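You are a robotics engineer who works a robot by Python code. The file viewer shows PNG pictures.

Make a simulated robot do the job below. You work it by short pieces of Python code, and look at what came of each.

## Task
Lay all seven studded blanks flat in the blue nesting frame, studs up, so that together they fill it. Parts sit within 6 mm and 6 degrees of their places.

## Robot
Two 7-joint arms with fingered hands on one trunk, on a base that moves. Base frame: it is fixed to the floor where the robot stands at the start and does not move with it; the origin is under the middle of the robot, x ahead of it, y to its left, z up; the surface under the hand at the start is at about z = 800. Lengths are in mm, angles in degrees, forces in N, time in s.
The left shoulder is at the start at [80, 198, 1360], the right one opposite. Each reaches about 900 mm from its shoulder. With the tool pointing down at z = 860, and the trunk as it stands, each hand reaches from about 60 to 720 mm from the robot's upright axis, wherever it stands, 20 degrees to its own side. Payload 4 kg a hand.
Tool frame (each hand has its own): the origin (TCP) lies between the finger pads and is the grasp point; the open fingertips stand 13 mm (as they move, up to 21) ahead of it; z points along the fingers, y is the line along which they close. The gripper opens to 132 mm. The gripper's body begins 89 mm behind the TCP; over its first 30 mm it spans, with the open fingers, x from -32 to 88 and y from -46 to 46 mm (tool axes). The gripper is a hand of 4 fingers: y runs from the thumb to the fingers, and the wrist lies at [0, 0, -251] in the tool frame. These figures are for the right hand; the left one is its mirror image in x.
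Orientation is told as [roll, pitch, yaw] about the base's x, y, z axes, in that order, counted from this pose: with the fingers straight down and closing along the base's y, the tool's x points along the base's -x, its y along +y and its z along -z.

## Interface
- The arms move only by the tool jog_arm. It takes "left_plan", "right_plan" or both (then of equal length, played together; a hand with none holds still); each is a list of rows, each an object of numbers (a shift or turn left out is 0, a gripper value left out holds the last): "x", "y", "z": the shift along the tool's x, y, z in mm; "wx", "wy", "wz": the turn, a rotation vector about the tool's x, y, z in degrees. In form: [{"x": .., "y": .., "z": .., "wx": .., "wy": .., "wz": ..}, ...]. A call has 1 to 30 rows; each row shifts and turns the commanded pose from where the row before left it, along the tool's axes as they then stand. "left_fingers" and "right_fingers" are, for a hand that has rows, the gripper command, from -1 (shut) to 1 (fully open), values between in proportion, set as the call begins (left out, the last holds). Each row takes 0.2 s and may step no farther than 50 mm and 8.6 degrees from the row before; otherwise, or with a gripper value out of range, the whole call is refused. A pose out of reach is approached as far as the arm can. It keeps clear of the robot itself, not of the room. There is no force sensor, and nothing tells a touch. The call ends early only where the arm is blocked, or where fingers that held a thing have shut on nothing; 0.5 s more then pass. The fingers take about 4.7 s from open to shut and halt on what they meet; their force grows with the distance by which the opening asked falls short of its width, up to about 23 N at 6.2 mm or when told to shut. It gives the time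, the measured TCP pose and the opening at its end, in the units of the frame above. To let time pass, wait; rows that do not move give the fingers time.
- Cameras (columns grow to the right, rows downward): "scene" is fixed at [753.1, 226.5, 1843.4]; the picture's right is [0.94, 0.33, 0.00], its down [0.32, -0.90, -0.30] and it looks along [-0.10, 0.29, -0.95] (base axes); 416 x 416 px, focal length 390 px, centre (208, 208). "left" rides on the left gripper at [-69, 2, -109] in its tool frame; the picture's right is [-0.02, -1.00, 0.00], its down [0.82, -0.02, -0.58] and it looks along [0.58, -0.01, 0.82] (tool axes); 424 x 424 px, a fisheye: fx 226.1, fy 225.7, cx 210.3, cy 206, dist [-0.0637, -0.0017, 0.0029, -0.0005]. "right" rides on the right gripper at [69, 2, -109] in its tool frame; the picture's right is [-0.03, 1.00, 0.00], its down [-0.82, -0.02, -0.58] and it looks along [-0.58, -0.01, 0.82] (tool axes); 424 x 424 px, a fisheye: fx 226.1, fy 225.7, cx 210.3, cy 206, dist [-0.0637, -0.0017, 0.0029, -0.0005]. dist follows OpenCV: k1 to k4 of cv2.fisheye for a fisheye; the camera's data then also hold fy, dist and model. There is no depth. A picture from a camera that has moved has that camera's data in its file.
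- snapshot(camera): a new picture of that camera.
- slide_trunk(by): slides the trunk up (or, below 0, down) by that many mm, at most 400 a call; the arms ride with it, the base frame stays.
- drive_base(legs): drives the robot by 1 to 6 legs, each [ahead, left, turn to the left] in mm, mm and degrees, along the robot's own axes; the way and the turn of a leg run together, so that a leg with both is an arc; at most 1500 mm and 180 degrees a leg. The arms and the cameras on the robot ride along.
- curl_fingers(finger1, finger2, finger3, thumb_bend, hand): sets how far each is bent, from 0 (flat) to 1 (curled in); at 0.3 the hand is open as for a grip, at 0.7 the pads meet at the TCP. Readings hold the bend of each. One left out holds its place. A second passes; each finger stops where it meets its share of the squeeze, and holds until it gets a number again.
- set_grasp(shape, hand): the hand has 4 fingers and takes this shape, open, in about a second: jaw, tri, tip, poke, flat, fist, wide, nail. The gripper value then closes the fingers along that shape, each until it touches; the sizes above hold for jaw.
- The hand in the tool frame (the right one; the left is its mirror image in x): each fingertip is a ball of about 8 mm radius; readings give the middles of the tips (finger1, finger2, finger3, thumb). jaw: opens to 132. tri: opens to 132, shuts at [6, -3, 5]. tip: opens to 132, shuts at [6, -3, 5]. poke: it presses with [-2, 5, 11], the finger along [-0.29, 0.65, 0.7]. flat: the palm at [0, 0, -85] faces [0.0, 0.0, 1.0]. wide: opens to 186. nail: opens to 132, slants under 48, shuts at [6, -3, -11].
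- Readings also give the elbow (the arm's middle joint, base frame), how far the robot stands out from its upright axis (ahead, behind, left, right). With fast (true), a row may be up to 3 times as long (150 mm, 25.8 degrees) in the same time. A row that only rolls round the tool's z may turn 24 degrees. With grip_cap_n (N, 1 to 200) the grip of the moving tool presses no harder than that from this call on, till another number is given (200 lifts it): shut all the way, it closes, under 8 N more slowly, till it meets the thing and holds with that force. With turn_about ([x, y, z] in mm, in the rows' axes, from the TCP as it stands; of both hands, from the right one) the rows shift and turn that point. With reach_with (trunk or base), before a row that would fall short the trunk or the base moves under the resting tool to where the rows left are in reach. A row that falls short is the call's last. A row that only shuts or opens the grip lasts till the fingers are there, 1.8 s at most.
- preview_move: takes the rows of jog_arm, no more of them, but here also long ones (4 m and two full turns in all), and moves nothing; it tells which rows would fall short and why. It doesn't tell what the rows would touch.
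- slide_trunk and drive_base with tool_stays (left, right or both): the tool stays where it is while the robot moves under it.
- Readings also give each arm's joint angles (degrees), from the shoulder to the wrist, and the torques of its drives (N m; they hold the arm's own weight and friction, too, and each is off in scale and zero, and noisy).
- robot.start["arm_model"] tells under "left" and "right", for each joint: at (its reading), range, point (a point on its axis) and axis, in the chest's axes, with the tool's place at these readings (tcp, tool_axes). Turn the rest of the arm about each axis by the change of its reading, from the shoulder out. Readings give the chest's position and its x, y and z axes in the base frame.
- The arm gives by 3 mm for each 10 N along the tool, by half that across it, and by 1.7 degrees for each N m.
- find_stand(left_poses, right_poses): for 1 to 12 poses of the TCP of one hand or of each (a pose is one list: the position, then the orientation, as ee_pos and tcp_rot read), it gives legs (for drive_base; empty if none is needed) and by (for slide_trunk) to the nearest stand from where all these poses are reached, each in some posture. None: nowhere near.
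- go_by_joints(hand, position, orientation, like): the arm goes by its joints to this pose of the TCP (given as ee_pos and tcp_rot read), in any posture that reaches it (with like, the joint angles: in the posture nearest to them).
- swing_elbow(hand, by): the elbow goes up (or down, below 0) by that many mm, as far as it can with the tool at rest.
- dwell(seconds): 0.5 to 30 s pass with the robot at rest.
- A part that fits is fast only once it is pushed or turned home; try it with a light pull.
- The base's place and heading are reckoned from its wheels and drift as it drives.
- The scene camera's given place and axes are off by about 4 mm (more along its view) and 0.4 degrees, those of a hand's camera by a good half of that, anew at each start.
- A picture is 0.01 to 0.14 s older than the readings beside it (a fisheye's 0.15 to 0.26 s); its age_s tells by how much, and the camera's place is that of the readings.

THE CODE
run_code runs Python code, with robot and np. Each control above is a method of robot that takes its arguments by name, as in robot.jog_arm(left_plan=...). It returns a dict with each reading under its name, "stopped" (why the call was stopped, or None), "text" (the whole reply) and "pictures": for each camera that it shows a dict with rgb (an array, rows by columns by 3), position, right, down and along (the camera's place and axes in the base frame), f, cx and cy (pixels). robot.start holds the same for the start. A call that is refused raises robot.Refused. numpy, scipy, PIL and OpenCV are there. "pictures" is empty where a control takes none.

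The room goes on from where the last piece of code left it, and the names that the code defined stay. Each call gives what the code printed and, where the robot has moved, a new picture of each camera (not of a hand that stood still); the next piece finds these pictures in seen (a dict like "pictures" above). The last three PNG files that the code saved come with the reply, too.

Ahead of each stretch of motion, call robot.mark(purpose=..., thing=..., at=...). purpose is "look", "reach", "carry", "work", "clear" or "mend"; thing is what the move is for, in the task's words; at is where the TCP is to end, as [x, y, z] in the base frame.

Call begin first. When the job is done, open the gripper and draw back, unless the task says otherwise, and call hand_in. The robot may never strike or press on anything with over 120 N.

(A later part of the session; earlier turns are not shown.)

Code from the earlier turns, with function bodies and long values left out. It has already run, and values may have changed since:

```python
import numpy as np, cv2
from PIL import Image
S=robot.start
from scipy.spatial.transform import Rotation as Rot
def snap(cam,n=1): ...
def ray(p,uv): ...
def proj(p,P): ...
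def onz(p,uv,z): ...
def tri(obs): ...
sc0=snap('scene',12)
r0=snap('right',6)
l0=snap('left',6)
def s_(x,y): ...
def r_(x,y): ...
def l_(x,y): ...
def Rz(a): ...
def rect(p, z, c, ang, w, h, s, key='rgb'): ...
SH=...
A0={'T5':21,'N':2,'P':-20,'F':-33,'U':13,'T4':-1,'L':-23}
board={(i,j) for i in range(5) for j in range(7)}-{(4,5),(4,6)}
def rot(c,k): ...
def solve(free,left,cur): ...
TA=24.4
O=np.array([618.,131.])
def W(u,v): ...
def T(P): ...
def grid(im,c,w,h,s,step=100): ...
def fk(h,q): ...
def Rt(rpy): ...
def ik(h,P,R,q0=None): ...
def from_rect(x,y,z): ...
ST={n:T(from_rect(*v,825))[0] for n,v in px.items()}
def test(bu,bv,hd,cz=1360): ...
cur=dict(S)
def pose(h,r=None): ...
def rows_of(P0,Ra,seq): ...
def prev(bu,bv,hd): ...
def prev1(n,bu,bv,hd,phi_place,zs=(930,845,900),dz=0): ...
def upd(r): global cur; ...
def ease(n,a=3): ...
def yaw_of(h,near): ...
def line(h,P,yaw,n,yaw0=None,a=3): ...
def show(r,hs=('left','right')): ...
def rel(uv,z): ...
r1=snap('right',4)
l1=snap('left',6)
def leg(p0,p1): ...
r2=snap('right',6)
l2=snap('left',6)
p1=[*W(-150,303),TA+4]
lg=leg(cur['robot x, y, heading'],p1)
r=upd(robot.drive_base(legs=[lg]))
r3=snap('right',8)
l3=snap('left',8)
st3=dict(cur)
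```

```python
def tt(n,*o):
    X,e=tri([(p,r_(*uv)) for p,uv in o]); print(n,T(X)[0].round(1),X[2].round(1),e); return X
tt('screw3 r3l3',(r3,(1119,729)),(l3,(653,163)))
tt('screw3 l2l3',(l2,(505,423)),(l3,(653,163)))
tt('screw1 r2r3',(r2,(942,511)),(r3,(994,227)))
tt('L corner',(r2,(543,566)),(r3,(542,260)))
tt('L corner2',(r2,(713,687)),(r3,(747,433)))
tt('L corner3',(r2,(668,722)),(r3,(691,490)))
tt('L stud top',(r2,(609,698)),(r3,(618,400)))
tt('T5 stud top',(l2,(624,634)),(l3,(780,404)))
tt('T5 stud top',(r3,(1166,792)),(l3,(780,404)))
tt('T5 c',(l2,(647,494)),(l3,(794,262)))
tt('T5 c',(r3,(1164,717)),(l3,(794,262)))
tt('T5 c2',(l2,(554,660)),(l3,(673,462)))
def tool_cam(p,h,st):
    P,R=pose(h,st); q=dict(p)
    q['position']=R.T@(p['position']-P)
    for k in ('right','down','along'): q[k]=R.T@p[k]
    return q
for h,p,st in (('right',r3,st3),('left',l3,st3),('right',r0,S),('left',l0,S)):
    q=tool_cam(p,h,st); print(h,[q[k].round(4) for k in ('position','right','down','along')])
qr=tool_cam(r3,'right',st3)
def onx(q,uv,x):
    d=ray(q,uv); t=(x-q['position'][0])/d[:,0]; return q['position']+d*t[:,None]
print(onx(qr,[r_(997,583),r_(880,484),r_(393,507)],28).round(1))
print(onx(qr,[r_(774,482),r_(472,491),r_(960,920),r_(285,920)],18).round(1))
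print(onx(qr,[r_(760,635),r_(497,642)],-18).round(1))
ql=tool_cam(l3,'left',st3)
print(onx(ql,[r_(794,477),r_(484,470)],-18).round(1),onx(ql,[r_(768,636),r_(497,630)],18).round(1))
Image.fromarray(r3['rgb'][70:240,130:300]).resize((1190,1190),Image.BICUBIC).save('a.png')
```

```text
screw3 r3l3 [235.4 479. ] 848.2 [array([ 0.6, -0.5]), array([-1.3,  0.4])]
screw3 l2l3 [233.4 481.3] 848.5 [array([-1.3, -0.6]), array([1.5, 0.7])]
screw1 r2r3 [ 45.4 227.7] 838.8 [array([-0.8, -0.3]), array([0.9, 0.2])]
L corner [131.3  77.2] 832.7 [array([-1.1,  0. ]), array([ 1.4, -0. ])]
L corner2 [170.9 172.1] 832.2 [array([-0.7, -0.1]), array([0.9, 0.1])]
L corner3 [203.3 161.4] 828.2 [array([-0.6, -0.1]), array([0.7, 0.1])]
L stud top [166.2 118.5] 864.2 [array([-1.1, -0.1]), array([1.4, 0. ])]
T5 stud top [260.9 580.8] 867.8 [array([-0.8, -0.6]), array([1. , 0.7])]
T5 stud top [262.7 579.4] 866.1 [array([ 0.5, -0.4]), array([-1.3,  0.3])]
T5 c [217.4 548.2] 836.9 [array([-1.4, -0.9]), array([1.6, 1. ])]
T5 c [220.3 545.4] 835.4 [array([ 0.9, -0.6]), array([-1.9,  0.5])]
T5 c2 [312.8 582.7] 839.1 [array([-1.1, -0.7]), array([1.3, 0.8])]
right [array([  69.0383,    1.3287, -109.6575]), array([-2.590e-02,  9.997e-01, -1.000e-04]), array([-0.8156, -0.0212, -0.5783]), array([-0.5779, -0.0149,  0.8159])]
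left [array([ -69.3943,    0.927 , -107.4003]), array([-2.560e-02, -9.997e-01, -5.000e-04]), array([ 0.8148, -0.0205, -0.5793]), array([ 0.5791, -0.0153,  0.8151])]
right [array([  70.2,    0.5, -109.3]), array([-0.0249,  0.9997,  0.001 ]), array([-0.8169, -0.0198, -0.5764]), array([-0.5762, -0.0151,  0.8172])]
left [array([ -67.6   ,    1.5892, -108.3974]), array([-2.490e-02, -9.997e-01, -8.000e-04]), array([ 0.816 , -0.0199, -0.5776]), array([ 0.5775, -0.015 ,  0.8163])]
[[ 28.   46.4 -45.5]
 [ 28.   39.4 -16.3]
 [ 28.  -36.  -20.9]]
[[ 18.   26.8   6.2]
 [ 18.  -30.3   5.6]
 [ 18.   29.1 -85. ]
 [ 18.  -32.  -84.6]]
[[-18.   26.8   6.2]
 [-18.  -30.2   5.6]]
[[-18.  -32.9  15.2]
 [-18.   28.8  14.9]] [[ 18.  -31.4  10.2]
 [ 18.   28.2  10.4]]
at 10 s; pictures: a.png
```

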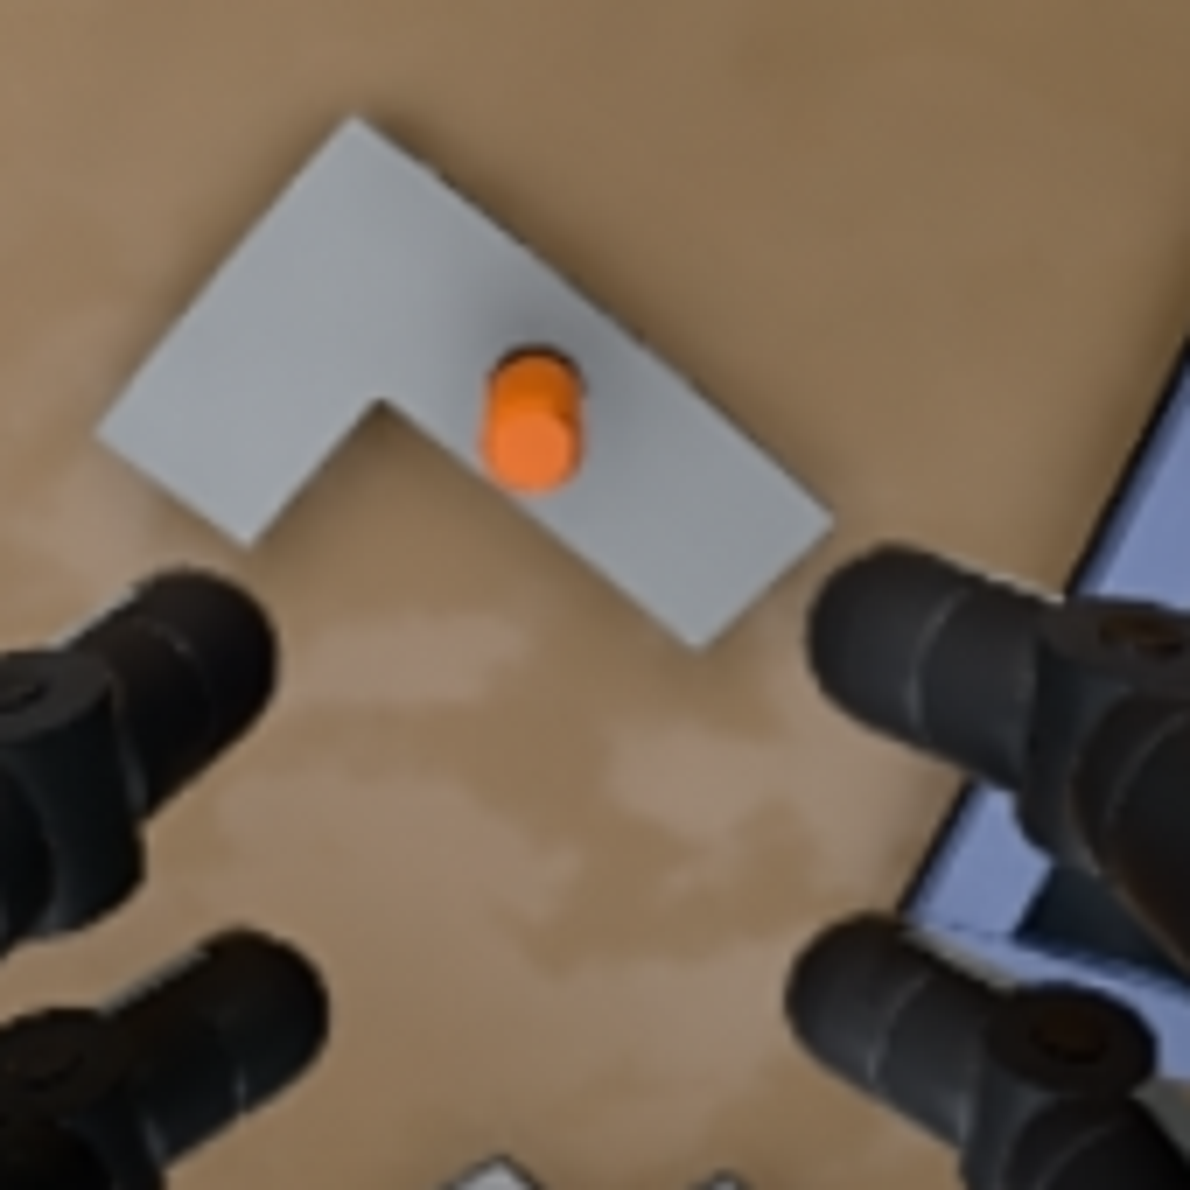

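```python
from scipy.ndimage import map_coordinates, gaussian_filter1d
def outline(cells):
    E={}
    cs=set(cells)
    for x,y in cs:
        if (x,y-1) not in cs: E[(x-.5,y-.5)]=(x+.5,y-.5)
        if (x+1,y) not in cs: E[(x+.5,y-.5)]=(x+.5,y+.5)
        if (x,y+1) not in cs: E[(x+.5,y+.5)]=(x-.5,y+.5)
        if (x-1,y) not in cs: E[(x-.5,y+.5)]=(x-.5,y-.5)
    p=min(E); L=[p]
    while E[L[-1]]!=p: L.append(E[L[-1]])
    L=np.array(L); a=L-np.roll(L,1,0); b=np.roll(L,-1,0)-L
    k=np.abs(a[:,0]*b[:,1]-a[:,1]*b[:,0])>.5
    n=lambda d: np.c_[d[:,1],-d[:,0]]
    return L[k],(n(a)+n(b))[k]      # corners (cells), outward offset directions
OUT={n:outline(SH[n]) for n in SH}
OUT['in']=outline([(i-2,j-3) for i,j in board]); OUT['out']=outline([(i-2,j-3) for i in range(5) for j in range(7)])
def orth(M):
    U,_,Vt=np.linalg.svd(np.array(M,float)); return U@Vt
NOM={'right':(np.array([69.3,1.5,-109.2]),orth([[-.0254,.9997,.0004],[-.8162,-.0205,-.5773],[-.577,-.015,.8165]]).T),
     'left':(np.array([-68.8,1.5,-108.6]),orth([[-.0253,-.9997,-.0006],[.8154,-.0202,-.5784],[.5783,-.0151,.8157]]).T)}
def R3(a): return Rot.from_euler('z',a,degrees=True).as_matrix()
def RV(v): return Rot.from_rotvec(np.radians(v)).as_matrix()
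RT=R3(TA); O3=np.array([*O,0])
PAR={};PRI={}
def addp(n,v,sd): PAR[n]=np.array(v,float).ravel(); PRI[n]=(PAR[n].copy(),np.broadcast_to(np.array(sd,float),PAR[n].shape).copy())
addp('c',34.2,3);addp('g',-.7,2);addp('zp',833,20);addp('zf',840,20);addp('m',.5,2);addp('mb',.5,2);addp('w',19,5);addp('bias',0,.3);addp('tipR',7.7,.4);addp('dq',3,3)
addp('frame',[141,350,0],[30,30,5])
for n in SH: addp('t_'+n,[*ST[n],A0[n]],[30,30,10])
for h in NOM: addp('mt_'+h,np.zeros(6),[2.5,2.5,2.5,.35,.35,.35])
addp('tilt',[0,0],.1)
for s in (0,2): addp('st%d'%s,[0,0,0],[10,10,1])
VW={}
def addview(name,p,h,st,stand=3):
    v=dict(name=name,p=p,h=h,stand=stand,obs={})
    Rc=orth(np.array([p['right'],p['down'],p['along']]).T); Pc=np.array(p['position'])
    if h=='scene':
        v['P']=RT.T@(Pc-O3); v['R']=RT.T@Rc; addp('v_'+name,np.zeros(6),[6,6,8,.5,.5,.5])
    else:
        Ra=Rc@NOM[h][1].T; Pa=Pc-Ra@NOM[h][0]
        if st is not None:
            Pb,Rb=pose(h,st); v['dP']=Pa-Pb; Pa=(Pa+Pb)/2; Ra=orth(Ra+Rb); v['tips']=np.array(st[h+'_fingertips'])
        v['P']=RT.T@(Pa-O3); v['R']=RT.T@Ra; addp('v_'+name,np.zeros(6),[.5,.5,.5,.08,.08,.08])
    v['deps']=['v_'+name,'tilt']+(['mt_'+h] if h!='scene' else [])+(['st%d'%stand] if stand!=3 else [])
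    VW[name]=v; return v
def toolpose(v,Q):
    d=Q['v_'+v['name']]; P=v['P']+d[:3]; R=RV(d[3:])@v['R']
    if v['stand']!=3:
        s=Q['st%d'%v['stand']]; c=np.array([-200,280,0]); P=R3(s[2])@(P-c)+c+[s[0],s[1],0]; R=R3(s[2])@R
    Rt_=RV([*Q['tilt'],0]); c=np.array([141,350,835.])
    return Rt_@(P-c)+c,Rt_@R
def mount(h,Q):
    m=Q['mt_'+h]; return NOM[h][0]+m[:3],RV(m[3:])@NOM[h][1]
def mkcam(p,P,R):
    q={k:p[k] for k in p if k not in('position','right','down','along')}; q.update(position=P,right=R[:,0],down=R[:,1],along=R[:,2]); return q
def cam(v,Q=None):
    Q=Q or PAR
    P,R=toolpose(v,Q)
    if v['h']!='scene':
        a,b=mount(v['h'],Q); P,R=P+R@a,R@b
    return mkcam(v['p'],P,R)
def tcam(v,Q=None): return mkcam(v['p'],*mount(v['h'],Q or PAR))
# objects: 'in','out','t_X' (on table),'q_X' (in frame),'h_X' (in hand; 6 dof in tool frame); a suffix after '#' makes a new state
def odeps(o):
    if o=='in': return ['frame','c','m','mb','zf']
    if o=='out': return ['frame','c','w','zf']
    return [o,'c','g']+{'t':['zp'],'q':['zp','dq'],'h':[],'f':[]}[o[0]]
FLIP=np.diag([-1.,1,-1])
def corners(o,Q,v=None):
    if o in('in','out'):
        C,N=OUT[o]; off=np.ones_like(C)*(Q['m'][0] if o=='in' else Q['w'][0])
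        if o=='in': off[np.isclose(C,1.5)]=Q['mb'][0]
        X=C*Q['c'][0]+N*off; f=Q['frame']; z=Q['zf'][0]
    else:
        C,N=OUT[o[2:].split('#')[0]]; X=C*Q['c'][0]+N*Q['g'][0]; f=Q[o]
        if o[0]=='h':
            P,R=toolpose(v,Q); return (np.c_[X,np.zeros(len(X))]@(RV([f[3],f[4],0])@FLIP@R3(f[5])).T+f[:3])@R.T+P
        if o[0]=='f':
            return np.c_[X,np.zeros(len(X))]@(RV([f[3],f[4],0])@R3(f[5])).T+f[:3]
        z=Q['zp'][0]+(Q['dq'][0] if o[0]=='q' else 0)
    return np.c_[X@Rz(f[2]).T+f[:2],np.full(len(X),z)]
def fmask(v):
    m=np.zeros(v['p']['rgb'].shape[:2],np.uint8)
    if v['h']=='scene': return m
    yy,xx=np.mgrid[:424,:424]; m[np.hypot(xx-210.3,yy-206)>226]=1; m[314:]=1
    q=tcam(v)
    for t in v['tips']:
        s=np.sign(t[1]); a=abs(t[1])
        ch=np.array([[t[0],s*a,t[2],8.5],[t[0],s*np.interp(a,[8,29,74],[22,38,72]),np.interp(a,[8,29,74],[-15,-18,-20]),11],[t[0],s*np.interp(a,[8,29,74],[37,46,64]),np.interp(a,[8,29,74],[-41,-45,-49]),13],[t[0],s*33,-85,14]])
        for i in range(3):
            for w in np.linspace(0,1,10):
                c=ch[i]*(1-w)+ch[i+1]*w; uv=proj(q,c[:3])[0]; d=np.linalg.norm(c[:3]-q['position'])
                cv2.circle(m,(int(round(uv[0])),int(round(uv[1]))),int(226*np.arcsin(min(c[3]/d,1))+3.5),1,-1)
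    return m
HS=32.
def studmask(v,objs,m):
    q=cam(v)
    for o in objs:
        if o in('in','out'): continue
        f=PAR[o]
        if o[0]=='h':
            P,R=toolpose(v,PAR); b=P+R@f[:3]; ax=R@RV([f[3],f[4],0])@[0,0,-1]
        elif o[0]=='f': b=f[:3]; ax=RV([f[3],f[4],0])@[0,0,1]
        else: b=np.array([f[0],f[1],corners(o,PAR)[0,2]]); ax=np.array([0,0,1])
        for z in np.linspace(0,HS,12):
            c=b+ax*z; uv=proj(q,c)[0]; d=np.linalg.norm(c-q['position'])
            if np.all(np.abs(uv)<2000): cv2.circle(m,(int(round(uv[0])),int(round(uv[1]))),int(q['f']*7.5/d+3),1,-1)
    return m
def dense(C,n=12):
    return np.concatenate([C[i]+np.linspace(0,1,n,endpoint=False)[:,None]*(C[(i+1)%len(C)]-C[i]) for i in range(len(C))])
def measure(v,objs,rng=3,minstep=14):
    q=cam(v); img=v['p']['fl']; Bc=img[...,2]
    m0=studmask(v,objs,fmask(v)); v['objs']=objs
    if 'xmask' in v: m0|=v['xmask']
    v['obs']={k:x for k,x in v['obs'].items() if k=='tips'}
    mh=m0.copy()
    for o in objs:
        if o[0]=='h':
            C=corners(o,PAR,v); t=np.zeros_like(m0)
            for dz in (0,-4): cv2.fillPoly(t,[np.round(proj(q,dense(C)+[0,0,dz])).astype(np.int32)],1)
            mh|=cv2.dilate(t,np.ones((7,7),np.uint8))
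    for o in objs:
        m=m0 if o[0]=='h' else mh
        C=corners(o,PAR,v); I=[];Tt=[]
        for i in range(len(C)):
            a,b=C[i],C[(i+1)%len(C)]; Lp=np.linalg.norm(np.diff(proj(q,[a,(a+b)/2,b]),axis=0),axis=1).sum()
            if Lp<7: continue
            n=int(min(max((Lp-5)/2.5,1),60)); e=2.5/Lp
            I+=[i]*n; Tt+=list(e+(np.arange(n)+.5)/n*(1-2*e))
        if not I: continue
        I=np.array(I);Tt=np.array(Tt); D=C[(I+1)%len(C)]-C[I]; X=C[I]+D*Tt[:,None]; D/=np.linalg.norm(D,axis=1)[:,None]
        uv=proj(q,X); t=proj(q,X+D*.1)-uv; t/=np.linalg.norm(t,axis=1)[:,None]; nn=np.c_[t[:,1],-t[:,0]]
        No=np.c_[D[:,1],-D[:,0],0*Tt]*(-1 if o=='in' else 1); nn*=np.sign(((proj(q,X+No*.1)-uv)*nn).sum(1))[:,None]
        s=np.arange(-rng-2.5,rng+2.51,.25); G=uv[:,None]+nn[:,None]*s[None,:,None]
        pr=map_coordinates(Bc,[G[...,1],G[...,0]],order=1,mode='nearest')
        mk=map_coordinates(m,[G[...,1],G[...,0]],order=0,cval=1)
        gr=-gaussian_filter1d(pr,2,axis=1,order=1)*4
        keep=[];M=[]
        for j in range(len(X)):
            g=gr[j]; k=10+np.argmax(g[10:-10])
            if k<=10 or k>=len(s)-11 or mk[j,k-5:k+6].any(): continue
            if pr[j,k-6]-pr[j,k+4]<minstep: continue
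            ci=uv[j]+nn[j]*(s[k]-2); col=img[int(np.clip(round(ci[1]),0,img.shape[0]-1)),int(np.clip(round(ci[0]),0,img.shape[1]-1))]
            if o in('in','out'):
                if col[2]<col[0]*1.2 or col[2]<80: continue
            elif col[2]<col[0]*.88 or col[2]<70: continue
            dl=.5*(g[k-1]-g[k+1])/(g[k-1]-2*g[k]+g[k+1]-1e-9)
            keep.append(j); M.append(uv[j]+nn[j]*(s[k]+dl*.25))
        if len(keep)>3: v['obs'][o]=(I[keep],Tt[keep],np.array(M),nn[keep])
def meas_tips(v,which=range(4),rng=5):
    q=tcam(v); g0=v['p']['fl'].mean(2); out=[]
    addp('tip_'+v['name'],np.array([[18*np.sign(t[0]),np.sign(t[1])*np.abs(v['tips'][:,1]).mean(),5] for t in v['tips']]),.25)
    for i in which:
        t=v['tips'][i]; c=proj(q,t)[0]; rp=226*np.arcsin(7.7/np.linalg.norm(t-q['position']))
        a=abs(t[1]); back=proj(q,[t[0],np.sign(t[1])*np.interp(a,[8,29,74],[22,38,72]),-18])[0]-c; a0=np.arctan2(-back[1],-back[0])
        for an in a0+np.radians(np.arange(-70,71,7)):
            s=np.arange(rp-rng-2,rp+rng+2,.25); d=np.array([np.cos(an),np.sin(an)]); G=c+d*s[:,None]
            pr=map_coordinates(g0,[G[:,1],G[:,0]],order=1); g=gaussian_filter1d(pr,2,order=1); k=8+np.argmax(g[8:-8])
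            if pr[k+6]-pr[k-6]<30 or pr[k-6]>80: continue
            dl=.5*(g[k-1]-g[k+1])/(g[k-1]-2*g[k]+g[k+1]-1e-9); out.append((i,*(c+d*(s[k]+np.clip(dl,-1,1)*.25))))
    v['obs']['tips']=np.array(out)
def resid(v,o,Q):
    if o=='tips':
        ob=v['obs'][o]; q=tcam(v,Q); c=Q['tip_'+v['name']].reshape(4,3)[ob[:,0].astype(int)]-q['position']; d=np.linalg.norm(c,axis=1)
        return 226*(np.arccos((ray(q,ob[:,1:])*c).sum(1)/d)-np.arcsin(Q['tipR'][0]/d))+Q['bias'][0]
    I,Tt,M,nn=v['obs'][o]; C=corners(o,Q,v); X=C[I]+(C[(I+1)%len(C)]-C[I])*Tt[:,None]
    return ((M-proj(cam(v,Q),X))*nn).sum(1)-(Q['bias'][0] if v['h']!='scene' else 0)
SD={}
def adjust(views,free=None,it=6,sig=.5,hub=.4):
    bl=[(VW[n],o,(['mt_'+VW[n]['h'],'tip_'+n,'tipR','bias'] if o=='tips' else VW[n]['deps']+odeps(o)+['bias'])) for n in views for o in VW[n]['obs']]
    names=sorted({d for b in bl for d in b[2] if free is None or free(d)}); ix={};k=0
    for n in names: ix[n]=np.arange(k,k+len(PAR[n]));k+=len(PAR[n])
    for _ in range(it):
        A=np.zeros((k,k));b=np.zeros(k)
        for n in names:
            w=1/PRI[n][1]**2; A[ix[n],ix[n]]+=w; b[ix[n]]+=w*(PAR[n]-PRI[n][0])
        for v,o,ds in bl:
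            ds=[d for d in ds if d in ix]
            if not ds: continue
            r=resid(v,o,PAR); J=[]
            for d in ds:
                for j in range(len(PAR[d])):
                    PAR[d][j]+=1e-3; J.append((resid(v,o,PAR)-r)/1e-3); PAR[d][j]-=1e-3
            hh=max(hub,1.5*np.median(np.abs(r)))
            J=np.array(J).T; w=1/(1+(r/hh)**2)/sig**2; ii=np.concatenate([ix[d] for d in ds])
            A[np.ix_(ii,ii)]+=J.T@(J*w[:,None]); b[ii]+=J.T@(w*r)
        dx=-np.linalg.solve(A,b)
        for n in names: PAR[n]+=dx[ix[n]]
        if np.abs(dx).max()<.01: break
    sd=np.sqrt(np.diag(np.linalg.inv(A)))
    for n in names: SD[n]=sd[ix[n]]
def report(views,ps=()):
    for n in views: print(n,PAR['v_'+n].round(2),{o:(len(resid(VW[n],o,PAR)),float(np.median(np.abs(resid(VW[n],o,PAR))).round(2))) for o in VW[n]['obs']})
    for n in ps: print(n,PAR[n].round(2),'+-',SD.get(n,np.zeros(1)).round(2))
def draw(v,fn,objs=None,box=None,sc=3,dots=True):
    box=box or (0,0,*v['p']['rgb'].shape[1::-1]); x0,y0,x1,y1=box
    im=cv2.resize(v['p']['rgb'][y0:y1,x0:x1],None,fx=sc,fy=sc,interpolation=cv2.INTER_CUBIC); q=cam(v)
    f=lambda uv: np.round(((np.array(uv)-[x0,y0]+.5)*sc-.5)*16).astype(np.int32)
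    for o in (v['objs'] if objs is None else objs): cv2.polylines(im,[f(proj(q,dense(corners(o,PAR,v))))],True,(0,255,0) if o[0]!='h' else (255,255,0),1,cv2.LINE_AA,4)
    if dots:
        for o,ob in v['obs'].items():
            for m in (ob[:,1:] if o=='tips' else ob[2]): cv2.circle(im,tuple(int(a) for a in f(m)),20,(255,0,0),-1,cv2.LINE_AA,4)
    Image.fromarray(im).save(fn)
addview('sc0',sc0,'scene',None,0);addview('r0',r0,'right',S,0);addview('l0',l0,'left',S,0)
for n,p,h,s in (('r2',r2,'right',2),('l2',l2,'left',2),('l1',l1,'left',0),('r1',r1,'right',0)):
    addview(n,p,h,None,s)['tips']=np.array(st3[h+'_fingertips'])
addview('r3',r3,'right',st3);addview('l3',l3,'left',st3)
for rg in (6,3):
    for n in('r0','l0','r1','l3'): meas_tips(VW[n],rng=rg)
    adjust(['r0','l0','r1','l3'])
report(['r0','l0','r1','l3'],['mt_right','mt_left','tipR','bias'])
ALL=['in','out']+['t_'+n for n in SH]
for n,f in (('r3','a'),('l3','b'),('l2','c')): draw(VW[n],f+'.png',ALL)
```

```text
r0 [0. 0. 0. 0. 0. 0.] {'tips': (84, 0.15)}
l0 [0. 0. 0. 0. 0. 0.] {'tips': (71, 0.16)}
r1 [0. 0. 0. 0. 0. 0.] {'tips': (84, 0.16)}
l3 [0. 0. 0. 0. 0. 0.] {'tips': (84, 0.16)}
mt_right [ 0.28  1.92 -2.14 -0.11  0.07  0.35] +- [0.6  0.61 0.46 0.21 0.29 0.13]
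mt_left [ 2.83  0.96  0.51  0.1  -0.16  0.05] +- [0.6  0.62 0.45 0.22 0.29 0.13]
tipR [7.65] +- [0.17]
bias [-0.12] +- [0.26]
at 10 s; pictures: a.png, b.png, c.png
```

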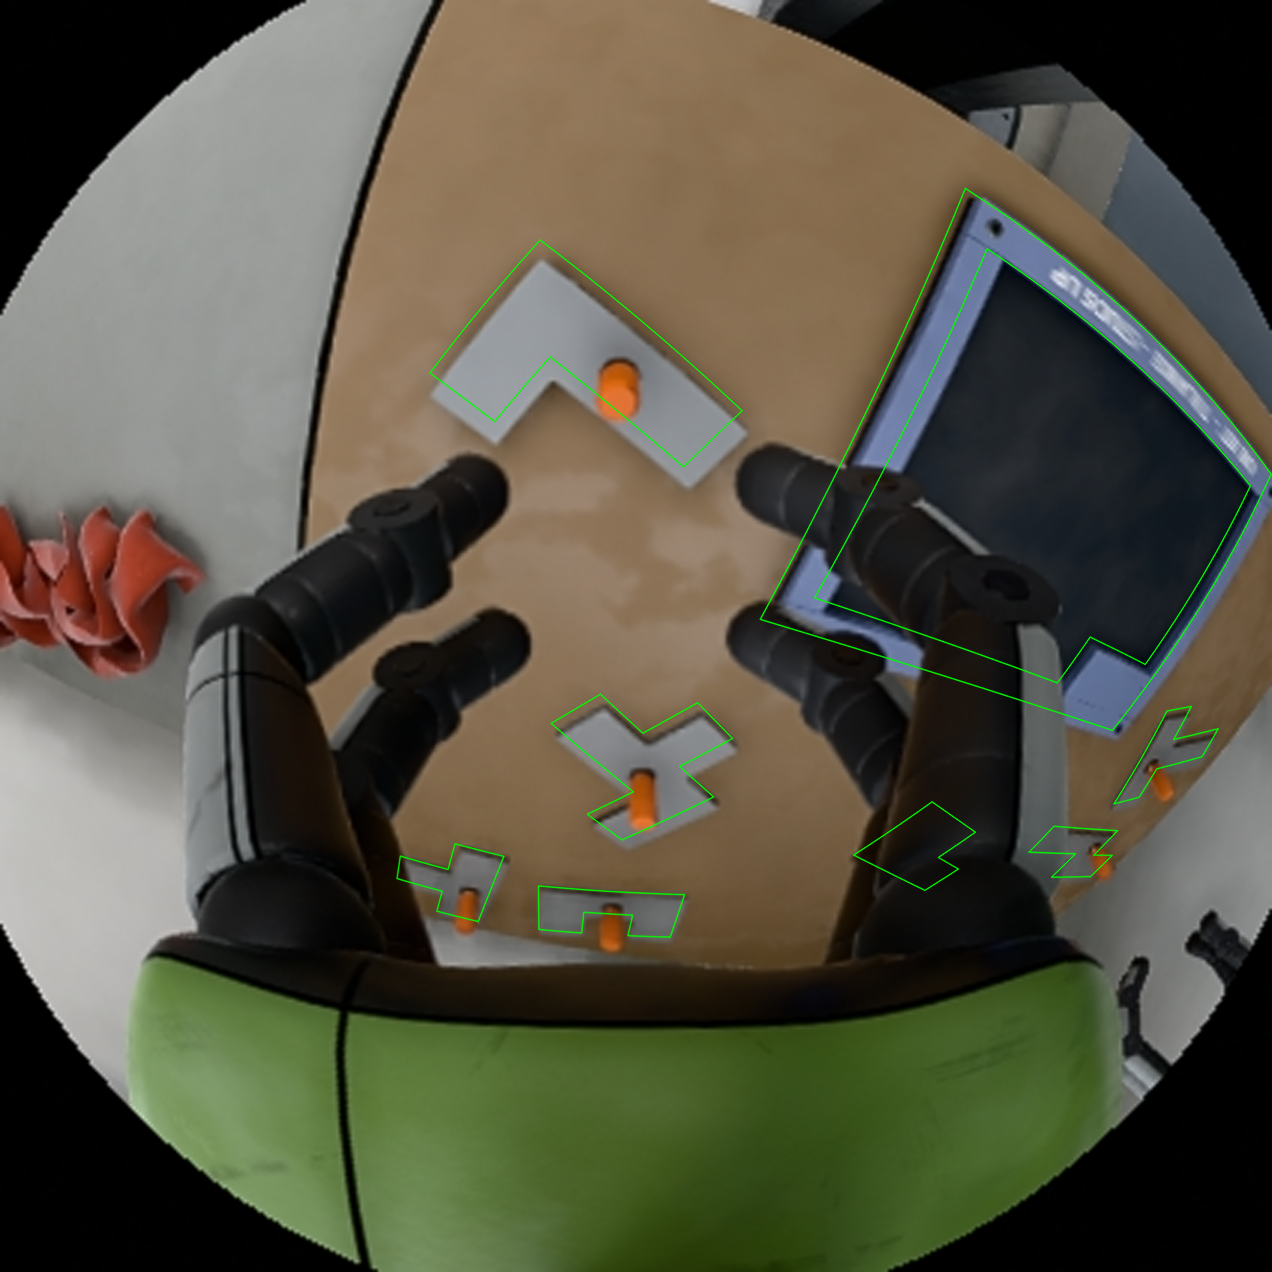

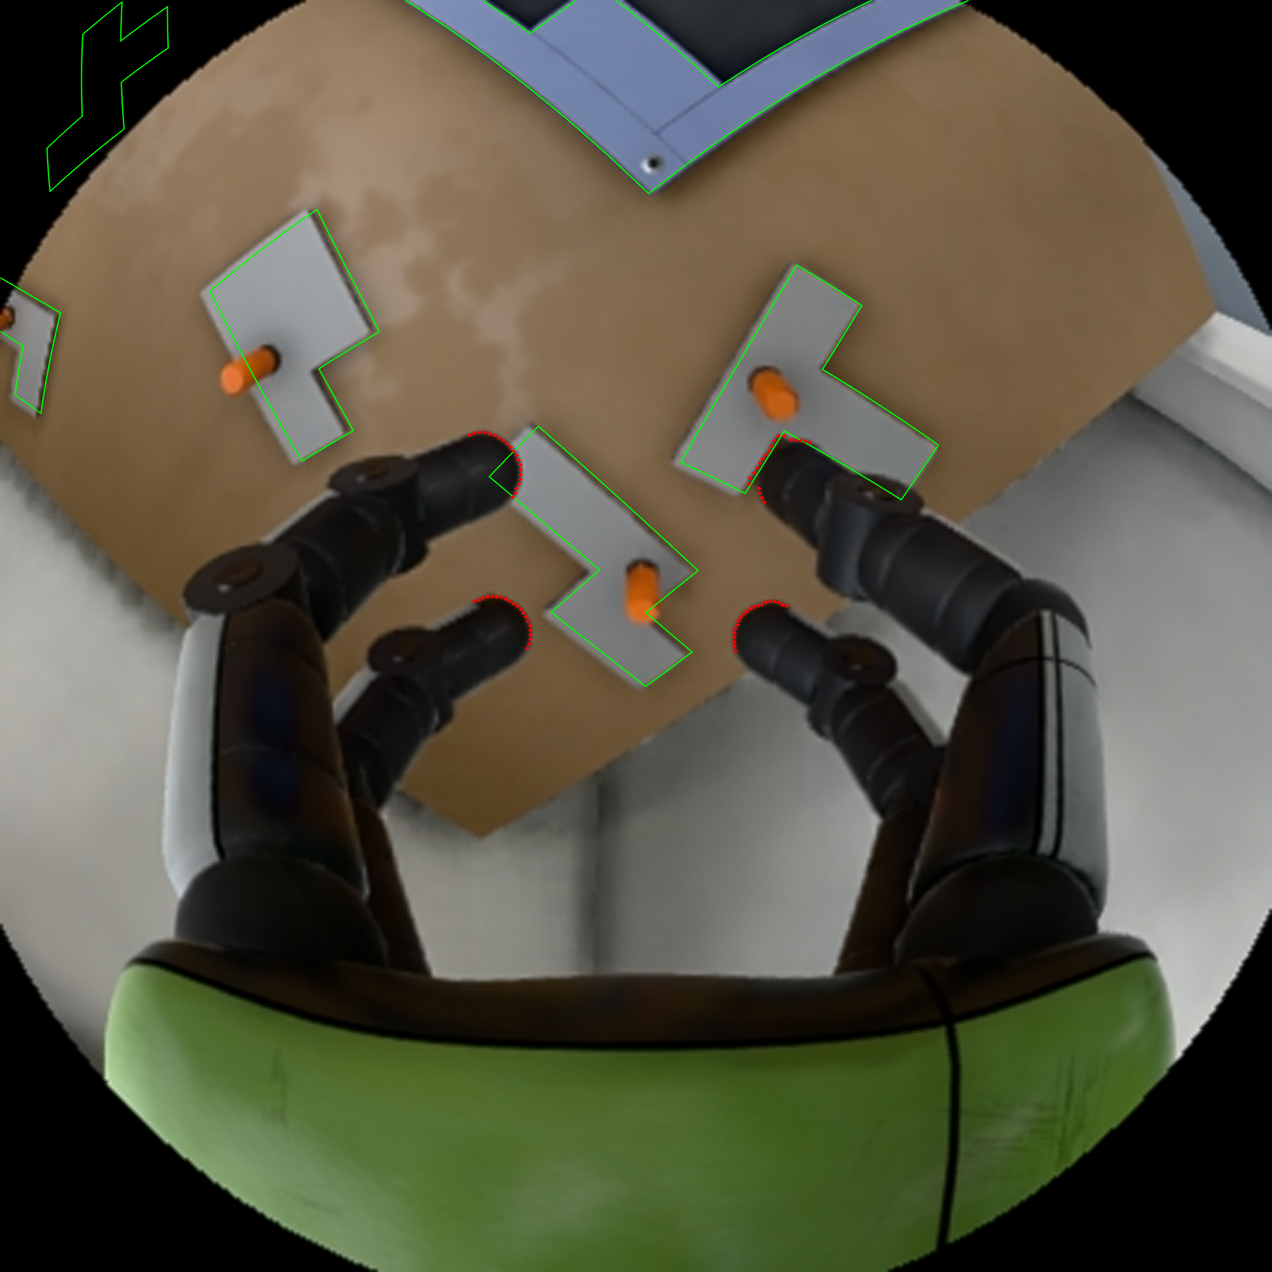

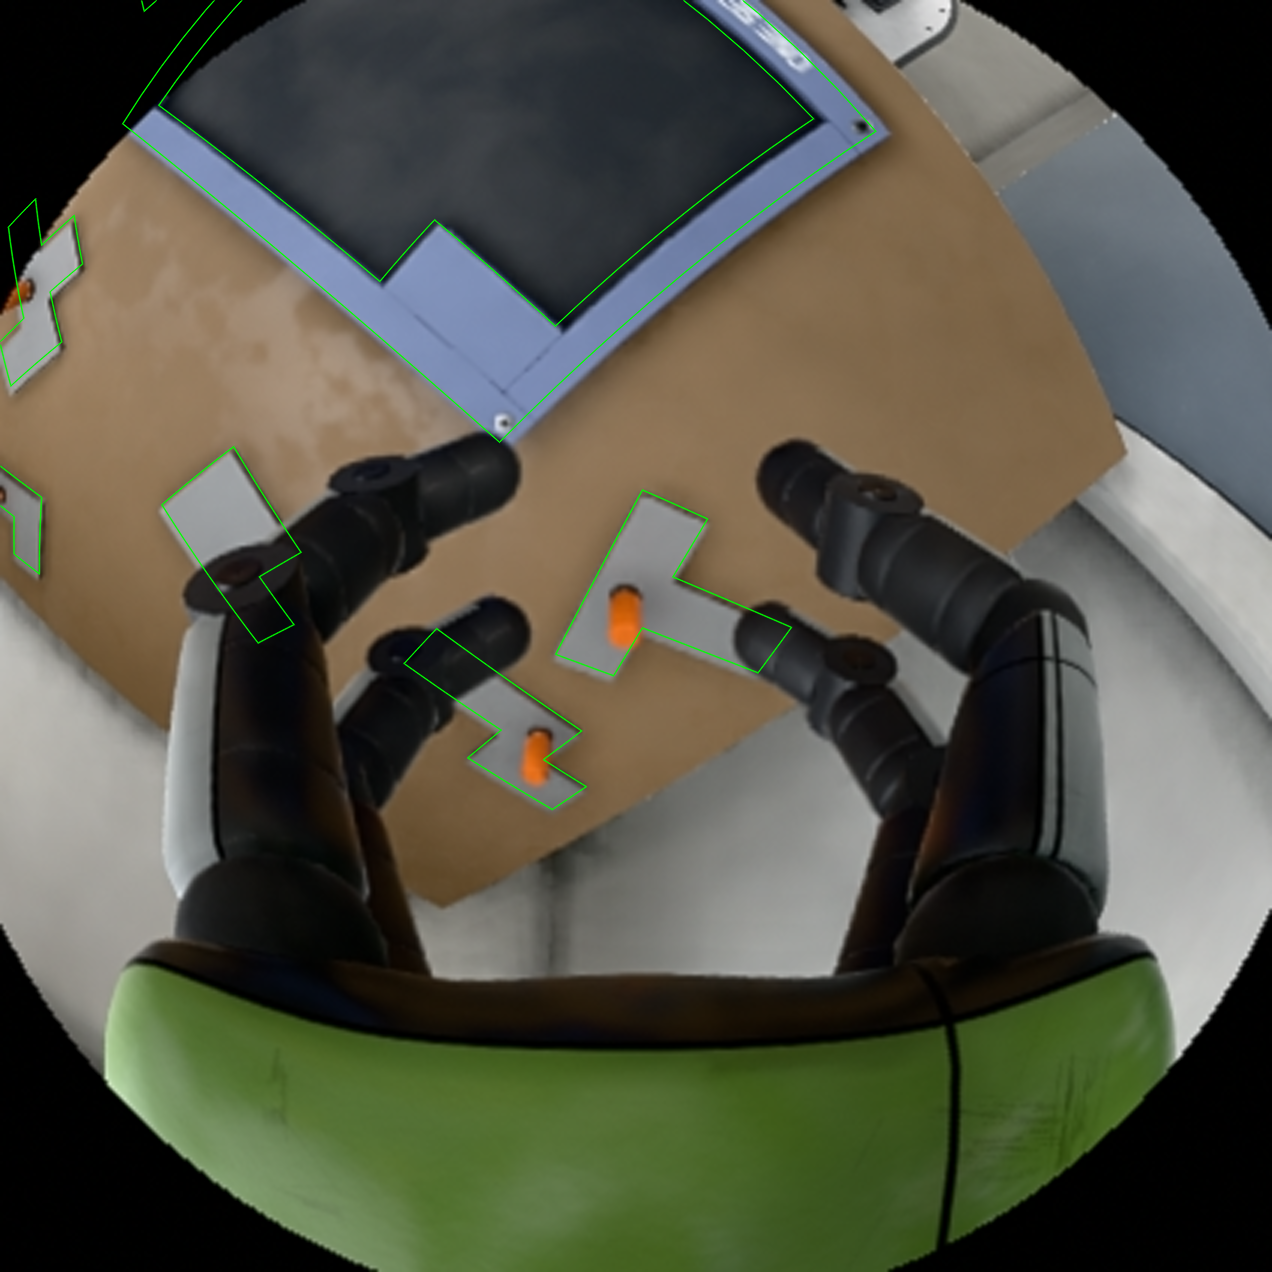

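```python
import time
t0=time.time()
PAR['t_L'][:2]+=[7,3]; PAR['frame'][:2]+=[1,3]
VS=['sc0','r0','l0','l1','r2','l2','r3','l3']
# mask the lettering on the near rim
def textmask(v):
    q=cam(v); f=PAR['frame']; c=PAR['c'][0]
    X=np.array([[-2.5*c-13,-105],[-2.5*c-7,-105],[-2.5*c-7,105],[-2.5*c-13,105]])@Rz(f[2]).T+f[:2]
    m=np.zeros(v['p']['rgb'].shape[:2],np.uint8)
    cv2.fillPoly(m,[np.round(proj(q,dense(np.c_[X,np.full(4,PAR['zf'][0])]))).astype(np.int32)],1); return m
for rg in (7,5,3,2):
    for n in VS:
        if rg<=3: VW[n]['xmask']=textmask(VW[n])
        measure(VW[n],ALL,rng=min(rg,4) if n=='sc0' else rg)
    adjust(VS+['r1'],it=4)
print(time.time()-t0)
GP=['c','g','zp','zf','m','mb','w','bias','tipR','frame','mt_right','mt_left','tilt','st0','st2']
report(VS,GP+['t_'+n for n in SH])
for n,f in (('r3','a'),('l2','b')): draw(VW[n],f+'.png')
draw(VW['sc0'],'c.png',box=(130,85,390,355),sc=4,dots=False)
```

```text
2.952373743057251
sc0 [ 5.3   3.48  1.55 -0.    0.68 -0.03] {'in': (103, 0.13), 'out': (113, 0.12), 't_T5': (30, 0.14), 't_N': (27, 0.12), 't_P': (25, 0.21), 't_F': (36, 0.09), 't_U': (37, 0.06), 't_T4': (30, 0.09), 't_L': (37, 0.15)}
r0 [ 0.17  0.62  0.26  0.07  0.01 -0.04] {'tips': (84, 0.15), 'in': (75, 0.13), 'out': (84, 0.11), 't_P': (13, 0.2), 't_L': (32, 0.22)}
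l0 [ 0.21 -0.26 -0.59 -0.05  0.06  0.01] {'tips': (71, 0.16), 'in': (36, 0.57), 'out': (47, 0.46)}
l1 [-0.39 -0.39 -0.65 -0.08  0.1  -0.  ] {'in': (50, 0.11), 'out': (55, 0.08), 't_F': (11, 0.08), 't_L': (14, 0.07)}
r2 [ 0.15  0.35  0.27  0.02 -0.06 -0.  ] {'in': (46, 0.09), 'out': (80, 0.1), 't_T5': (9, 0.11), 't_F': (31, 0.09), 't_L': (43, 0.08)}
l2 [-0.15 -0.35  0.96  0.04 -0.05 -0.01] {'in': (121, 0.2), 'out': (124, 0.11), 't_T5': (63, 0.09), 't_N': (28, 0.05), 't_P': (27, 0.07), 't_F': (19, 0.11), 't_U': (14, 0.19)}
r3 [-0.64 -0.24 -0.4  -0.06 -0.04  0.11] {'in': (107, 0.11), 'out': (111, 0.1), 't_T5': (22, 0.12), 't_F': (52, 0.07), 't_U': (22, 0.1), 't_T4': (8, 0.05), 't_L': (91, 0.07)}
l3 [ 0.6   0.24  0.14 -0.   -0.03 -0.01] {'tips': (84, 0.15), 'in': (42, 0.17), 'out': (69, 0.1), 't_T5': (71, 0.08), 't_N': (70, 0.07), 't_P': (68, 0.07), 't_U': (19, 0.12)}
c [34.17] +- [0.08]
g [-0.83] +- [0.07]
zp [841.63] +- [0.55]
zf [849.2] +- [0.5]
m [0.2] +- [0.2]
mb [0.46] +- [0.15]
w [18.64] +- [0.19]
bias [0.09] +- [0.03]
tipR [7.79] +- [0.06]
frame [1.4226e+02 3.5182e+02 1.3000e-01] +- [0.42 0.41 0.07]
mt_right [ 1.33  1.77 -1.65 -0.13 -0.4   0.23] +- [0.22 0.22 0.28 0.07 0.08 0.06]
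mt_left [ 2.67  0.92  0.56  0.07 -0.1   0.06] +- [0.22 0.24 0.27 0.08 0.07 0.06]
tilt [ 0.01 -0.15] +- [0.06 0.07]
st0 [10.73  1.24  0.07] +- [0.67 0.83 0.09]
st2 [ 2.16 -1.29 -0.12] +- [0.57 0.75 0.08]
t_T5 [263.81 579.21  20.4 ] +- [0.53 0.56 0.15]
t_N [362.05 612.69   1.93] +- [0.62 0.69 0.17]
t_P [406.92 417.12 -19.81] +- [0.56 0.5  0.21]
t_F [359.3  197.1  -32.25] +- [0.56 0.47 0.24]
t_U [503.97 227.15  12.51] +- [0.76 0.59 0.45]
t_T4 [522.07 128.61  -2.28] +- [0.89 0.65 0.53]
t_L [163.54 117.98 -22.46] +- [0.48 0.46 0.14]
at 10 s; pictures: a.png, b.png, c.png
```

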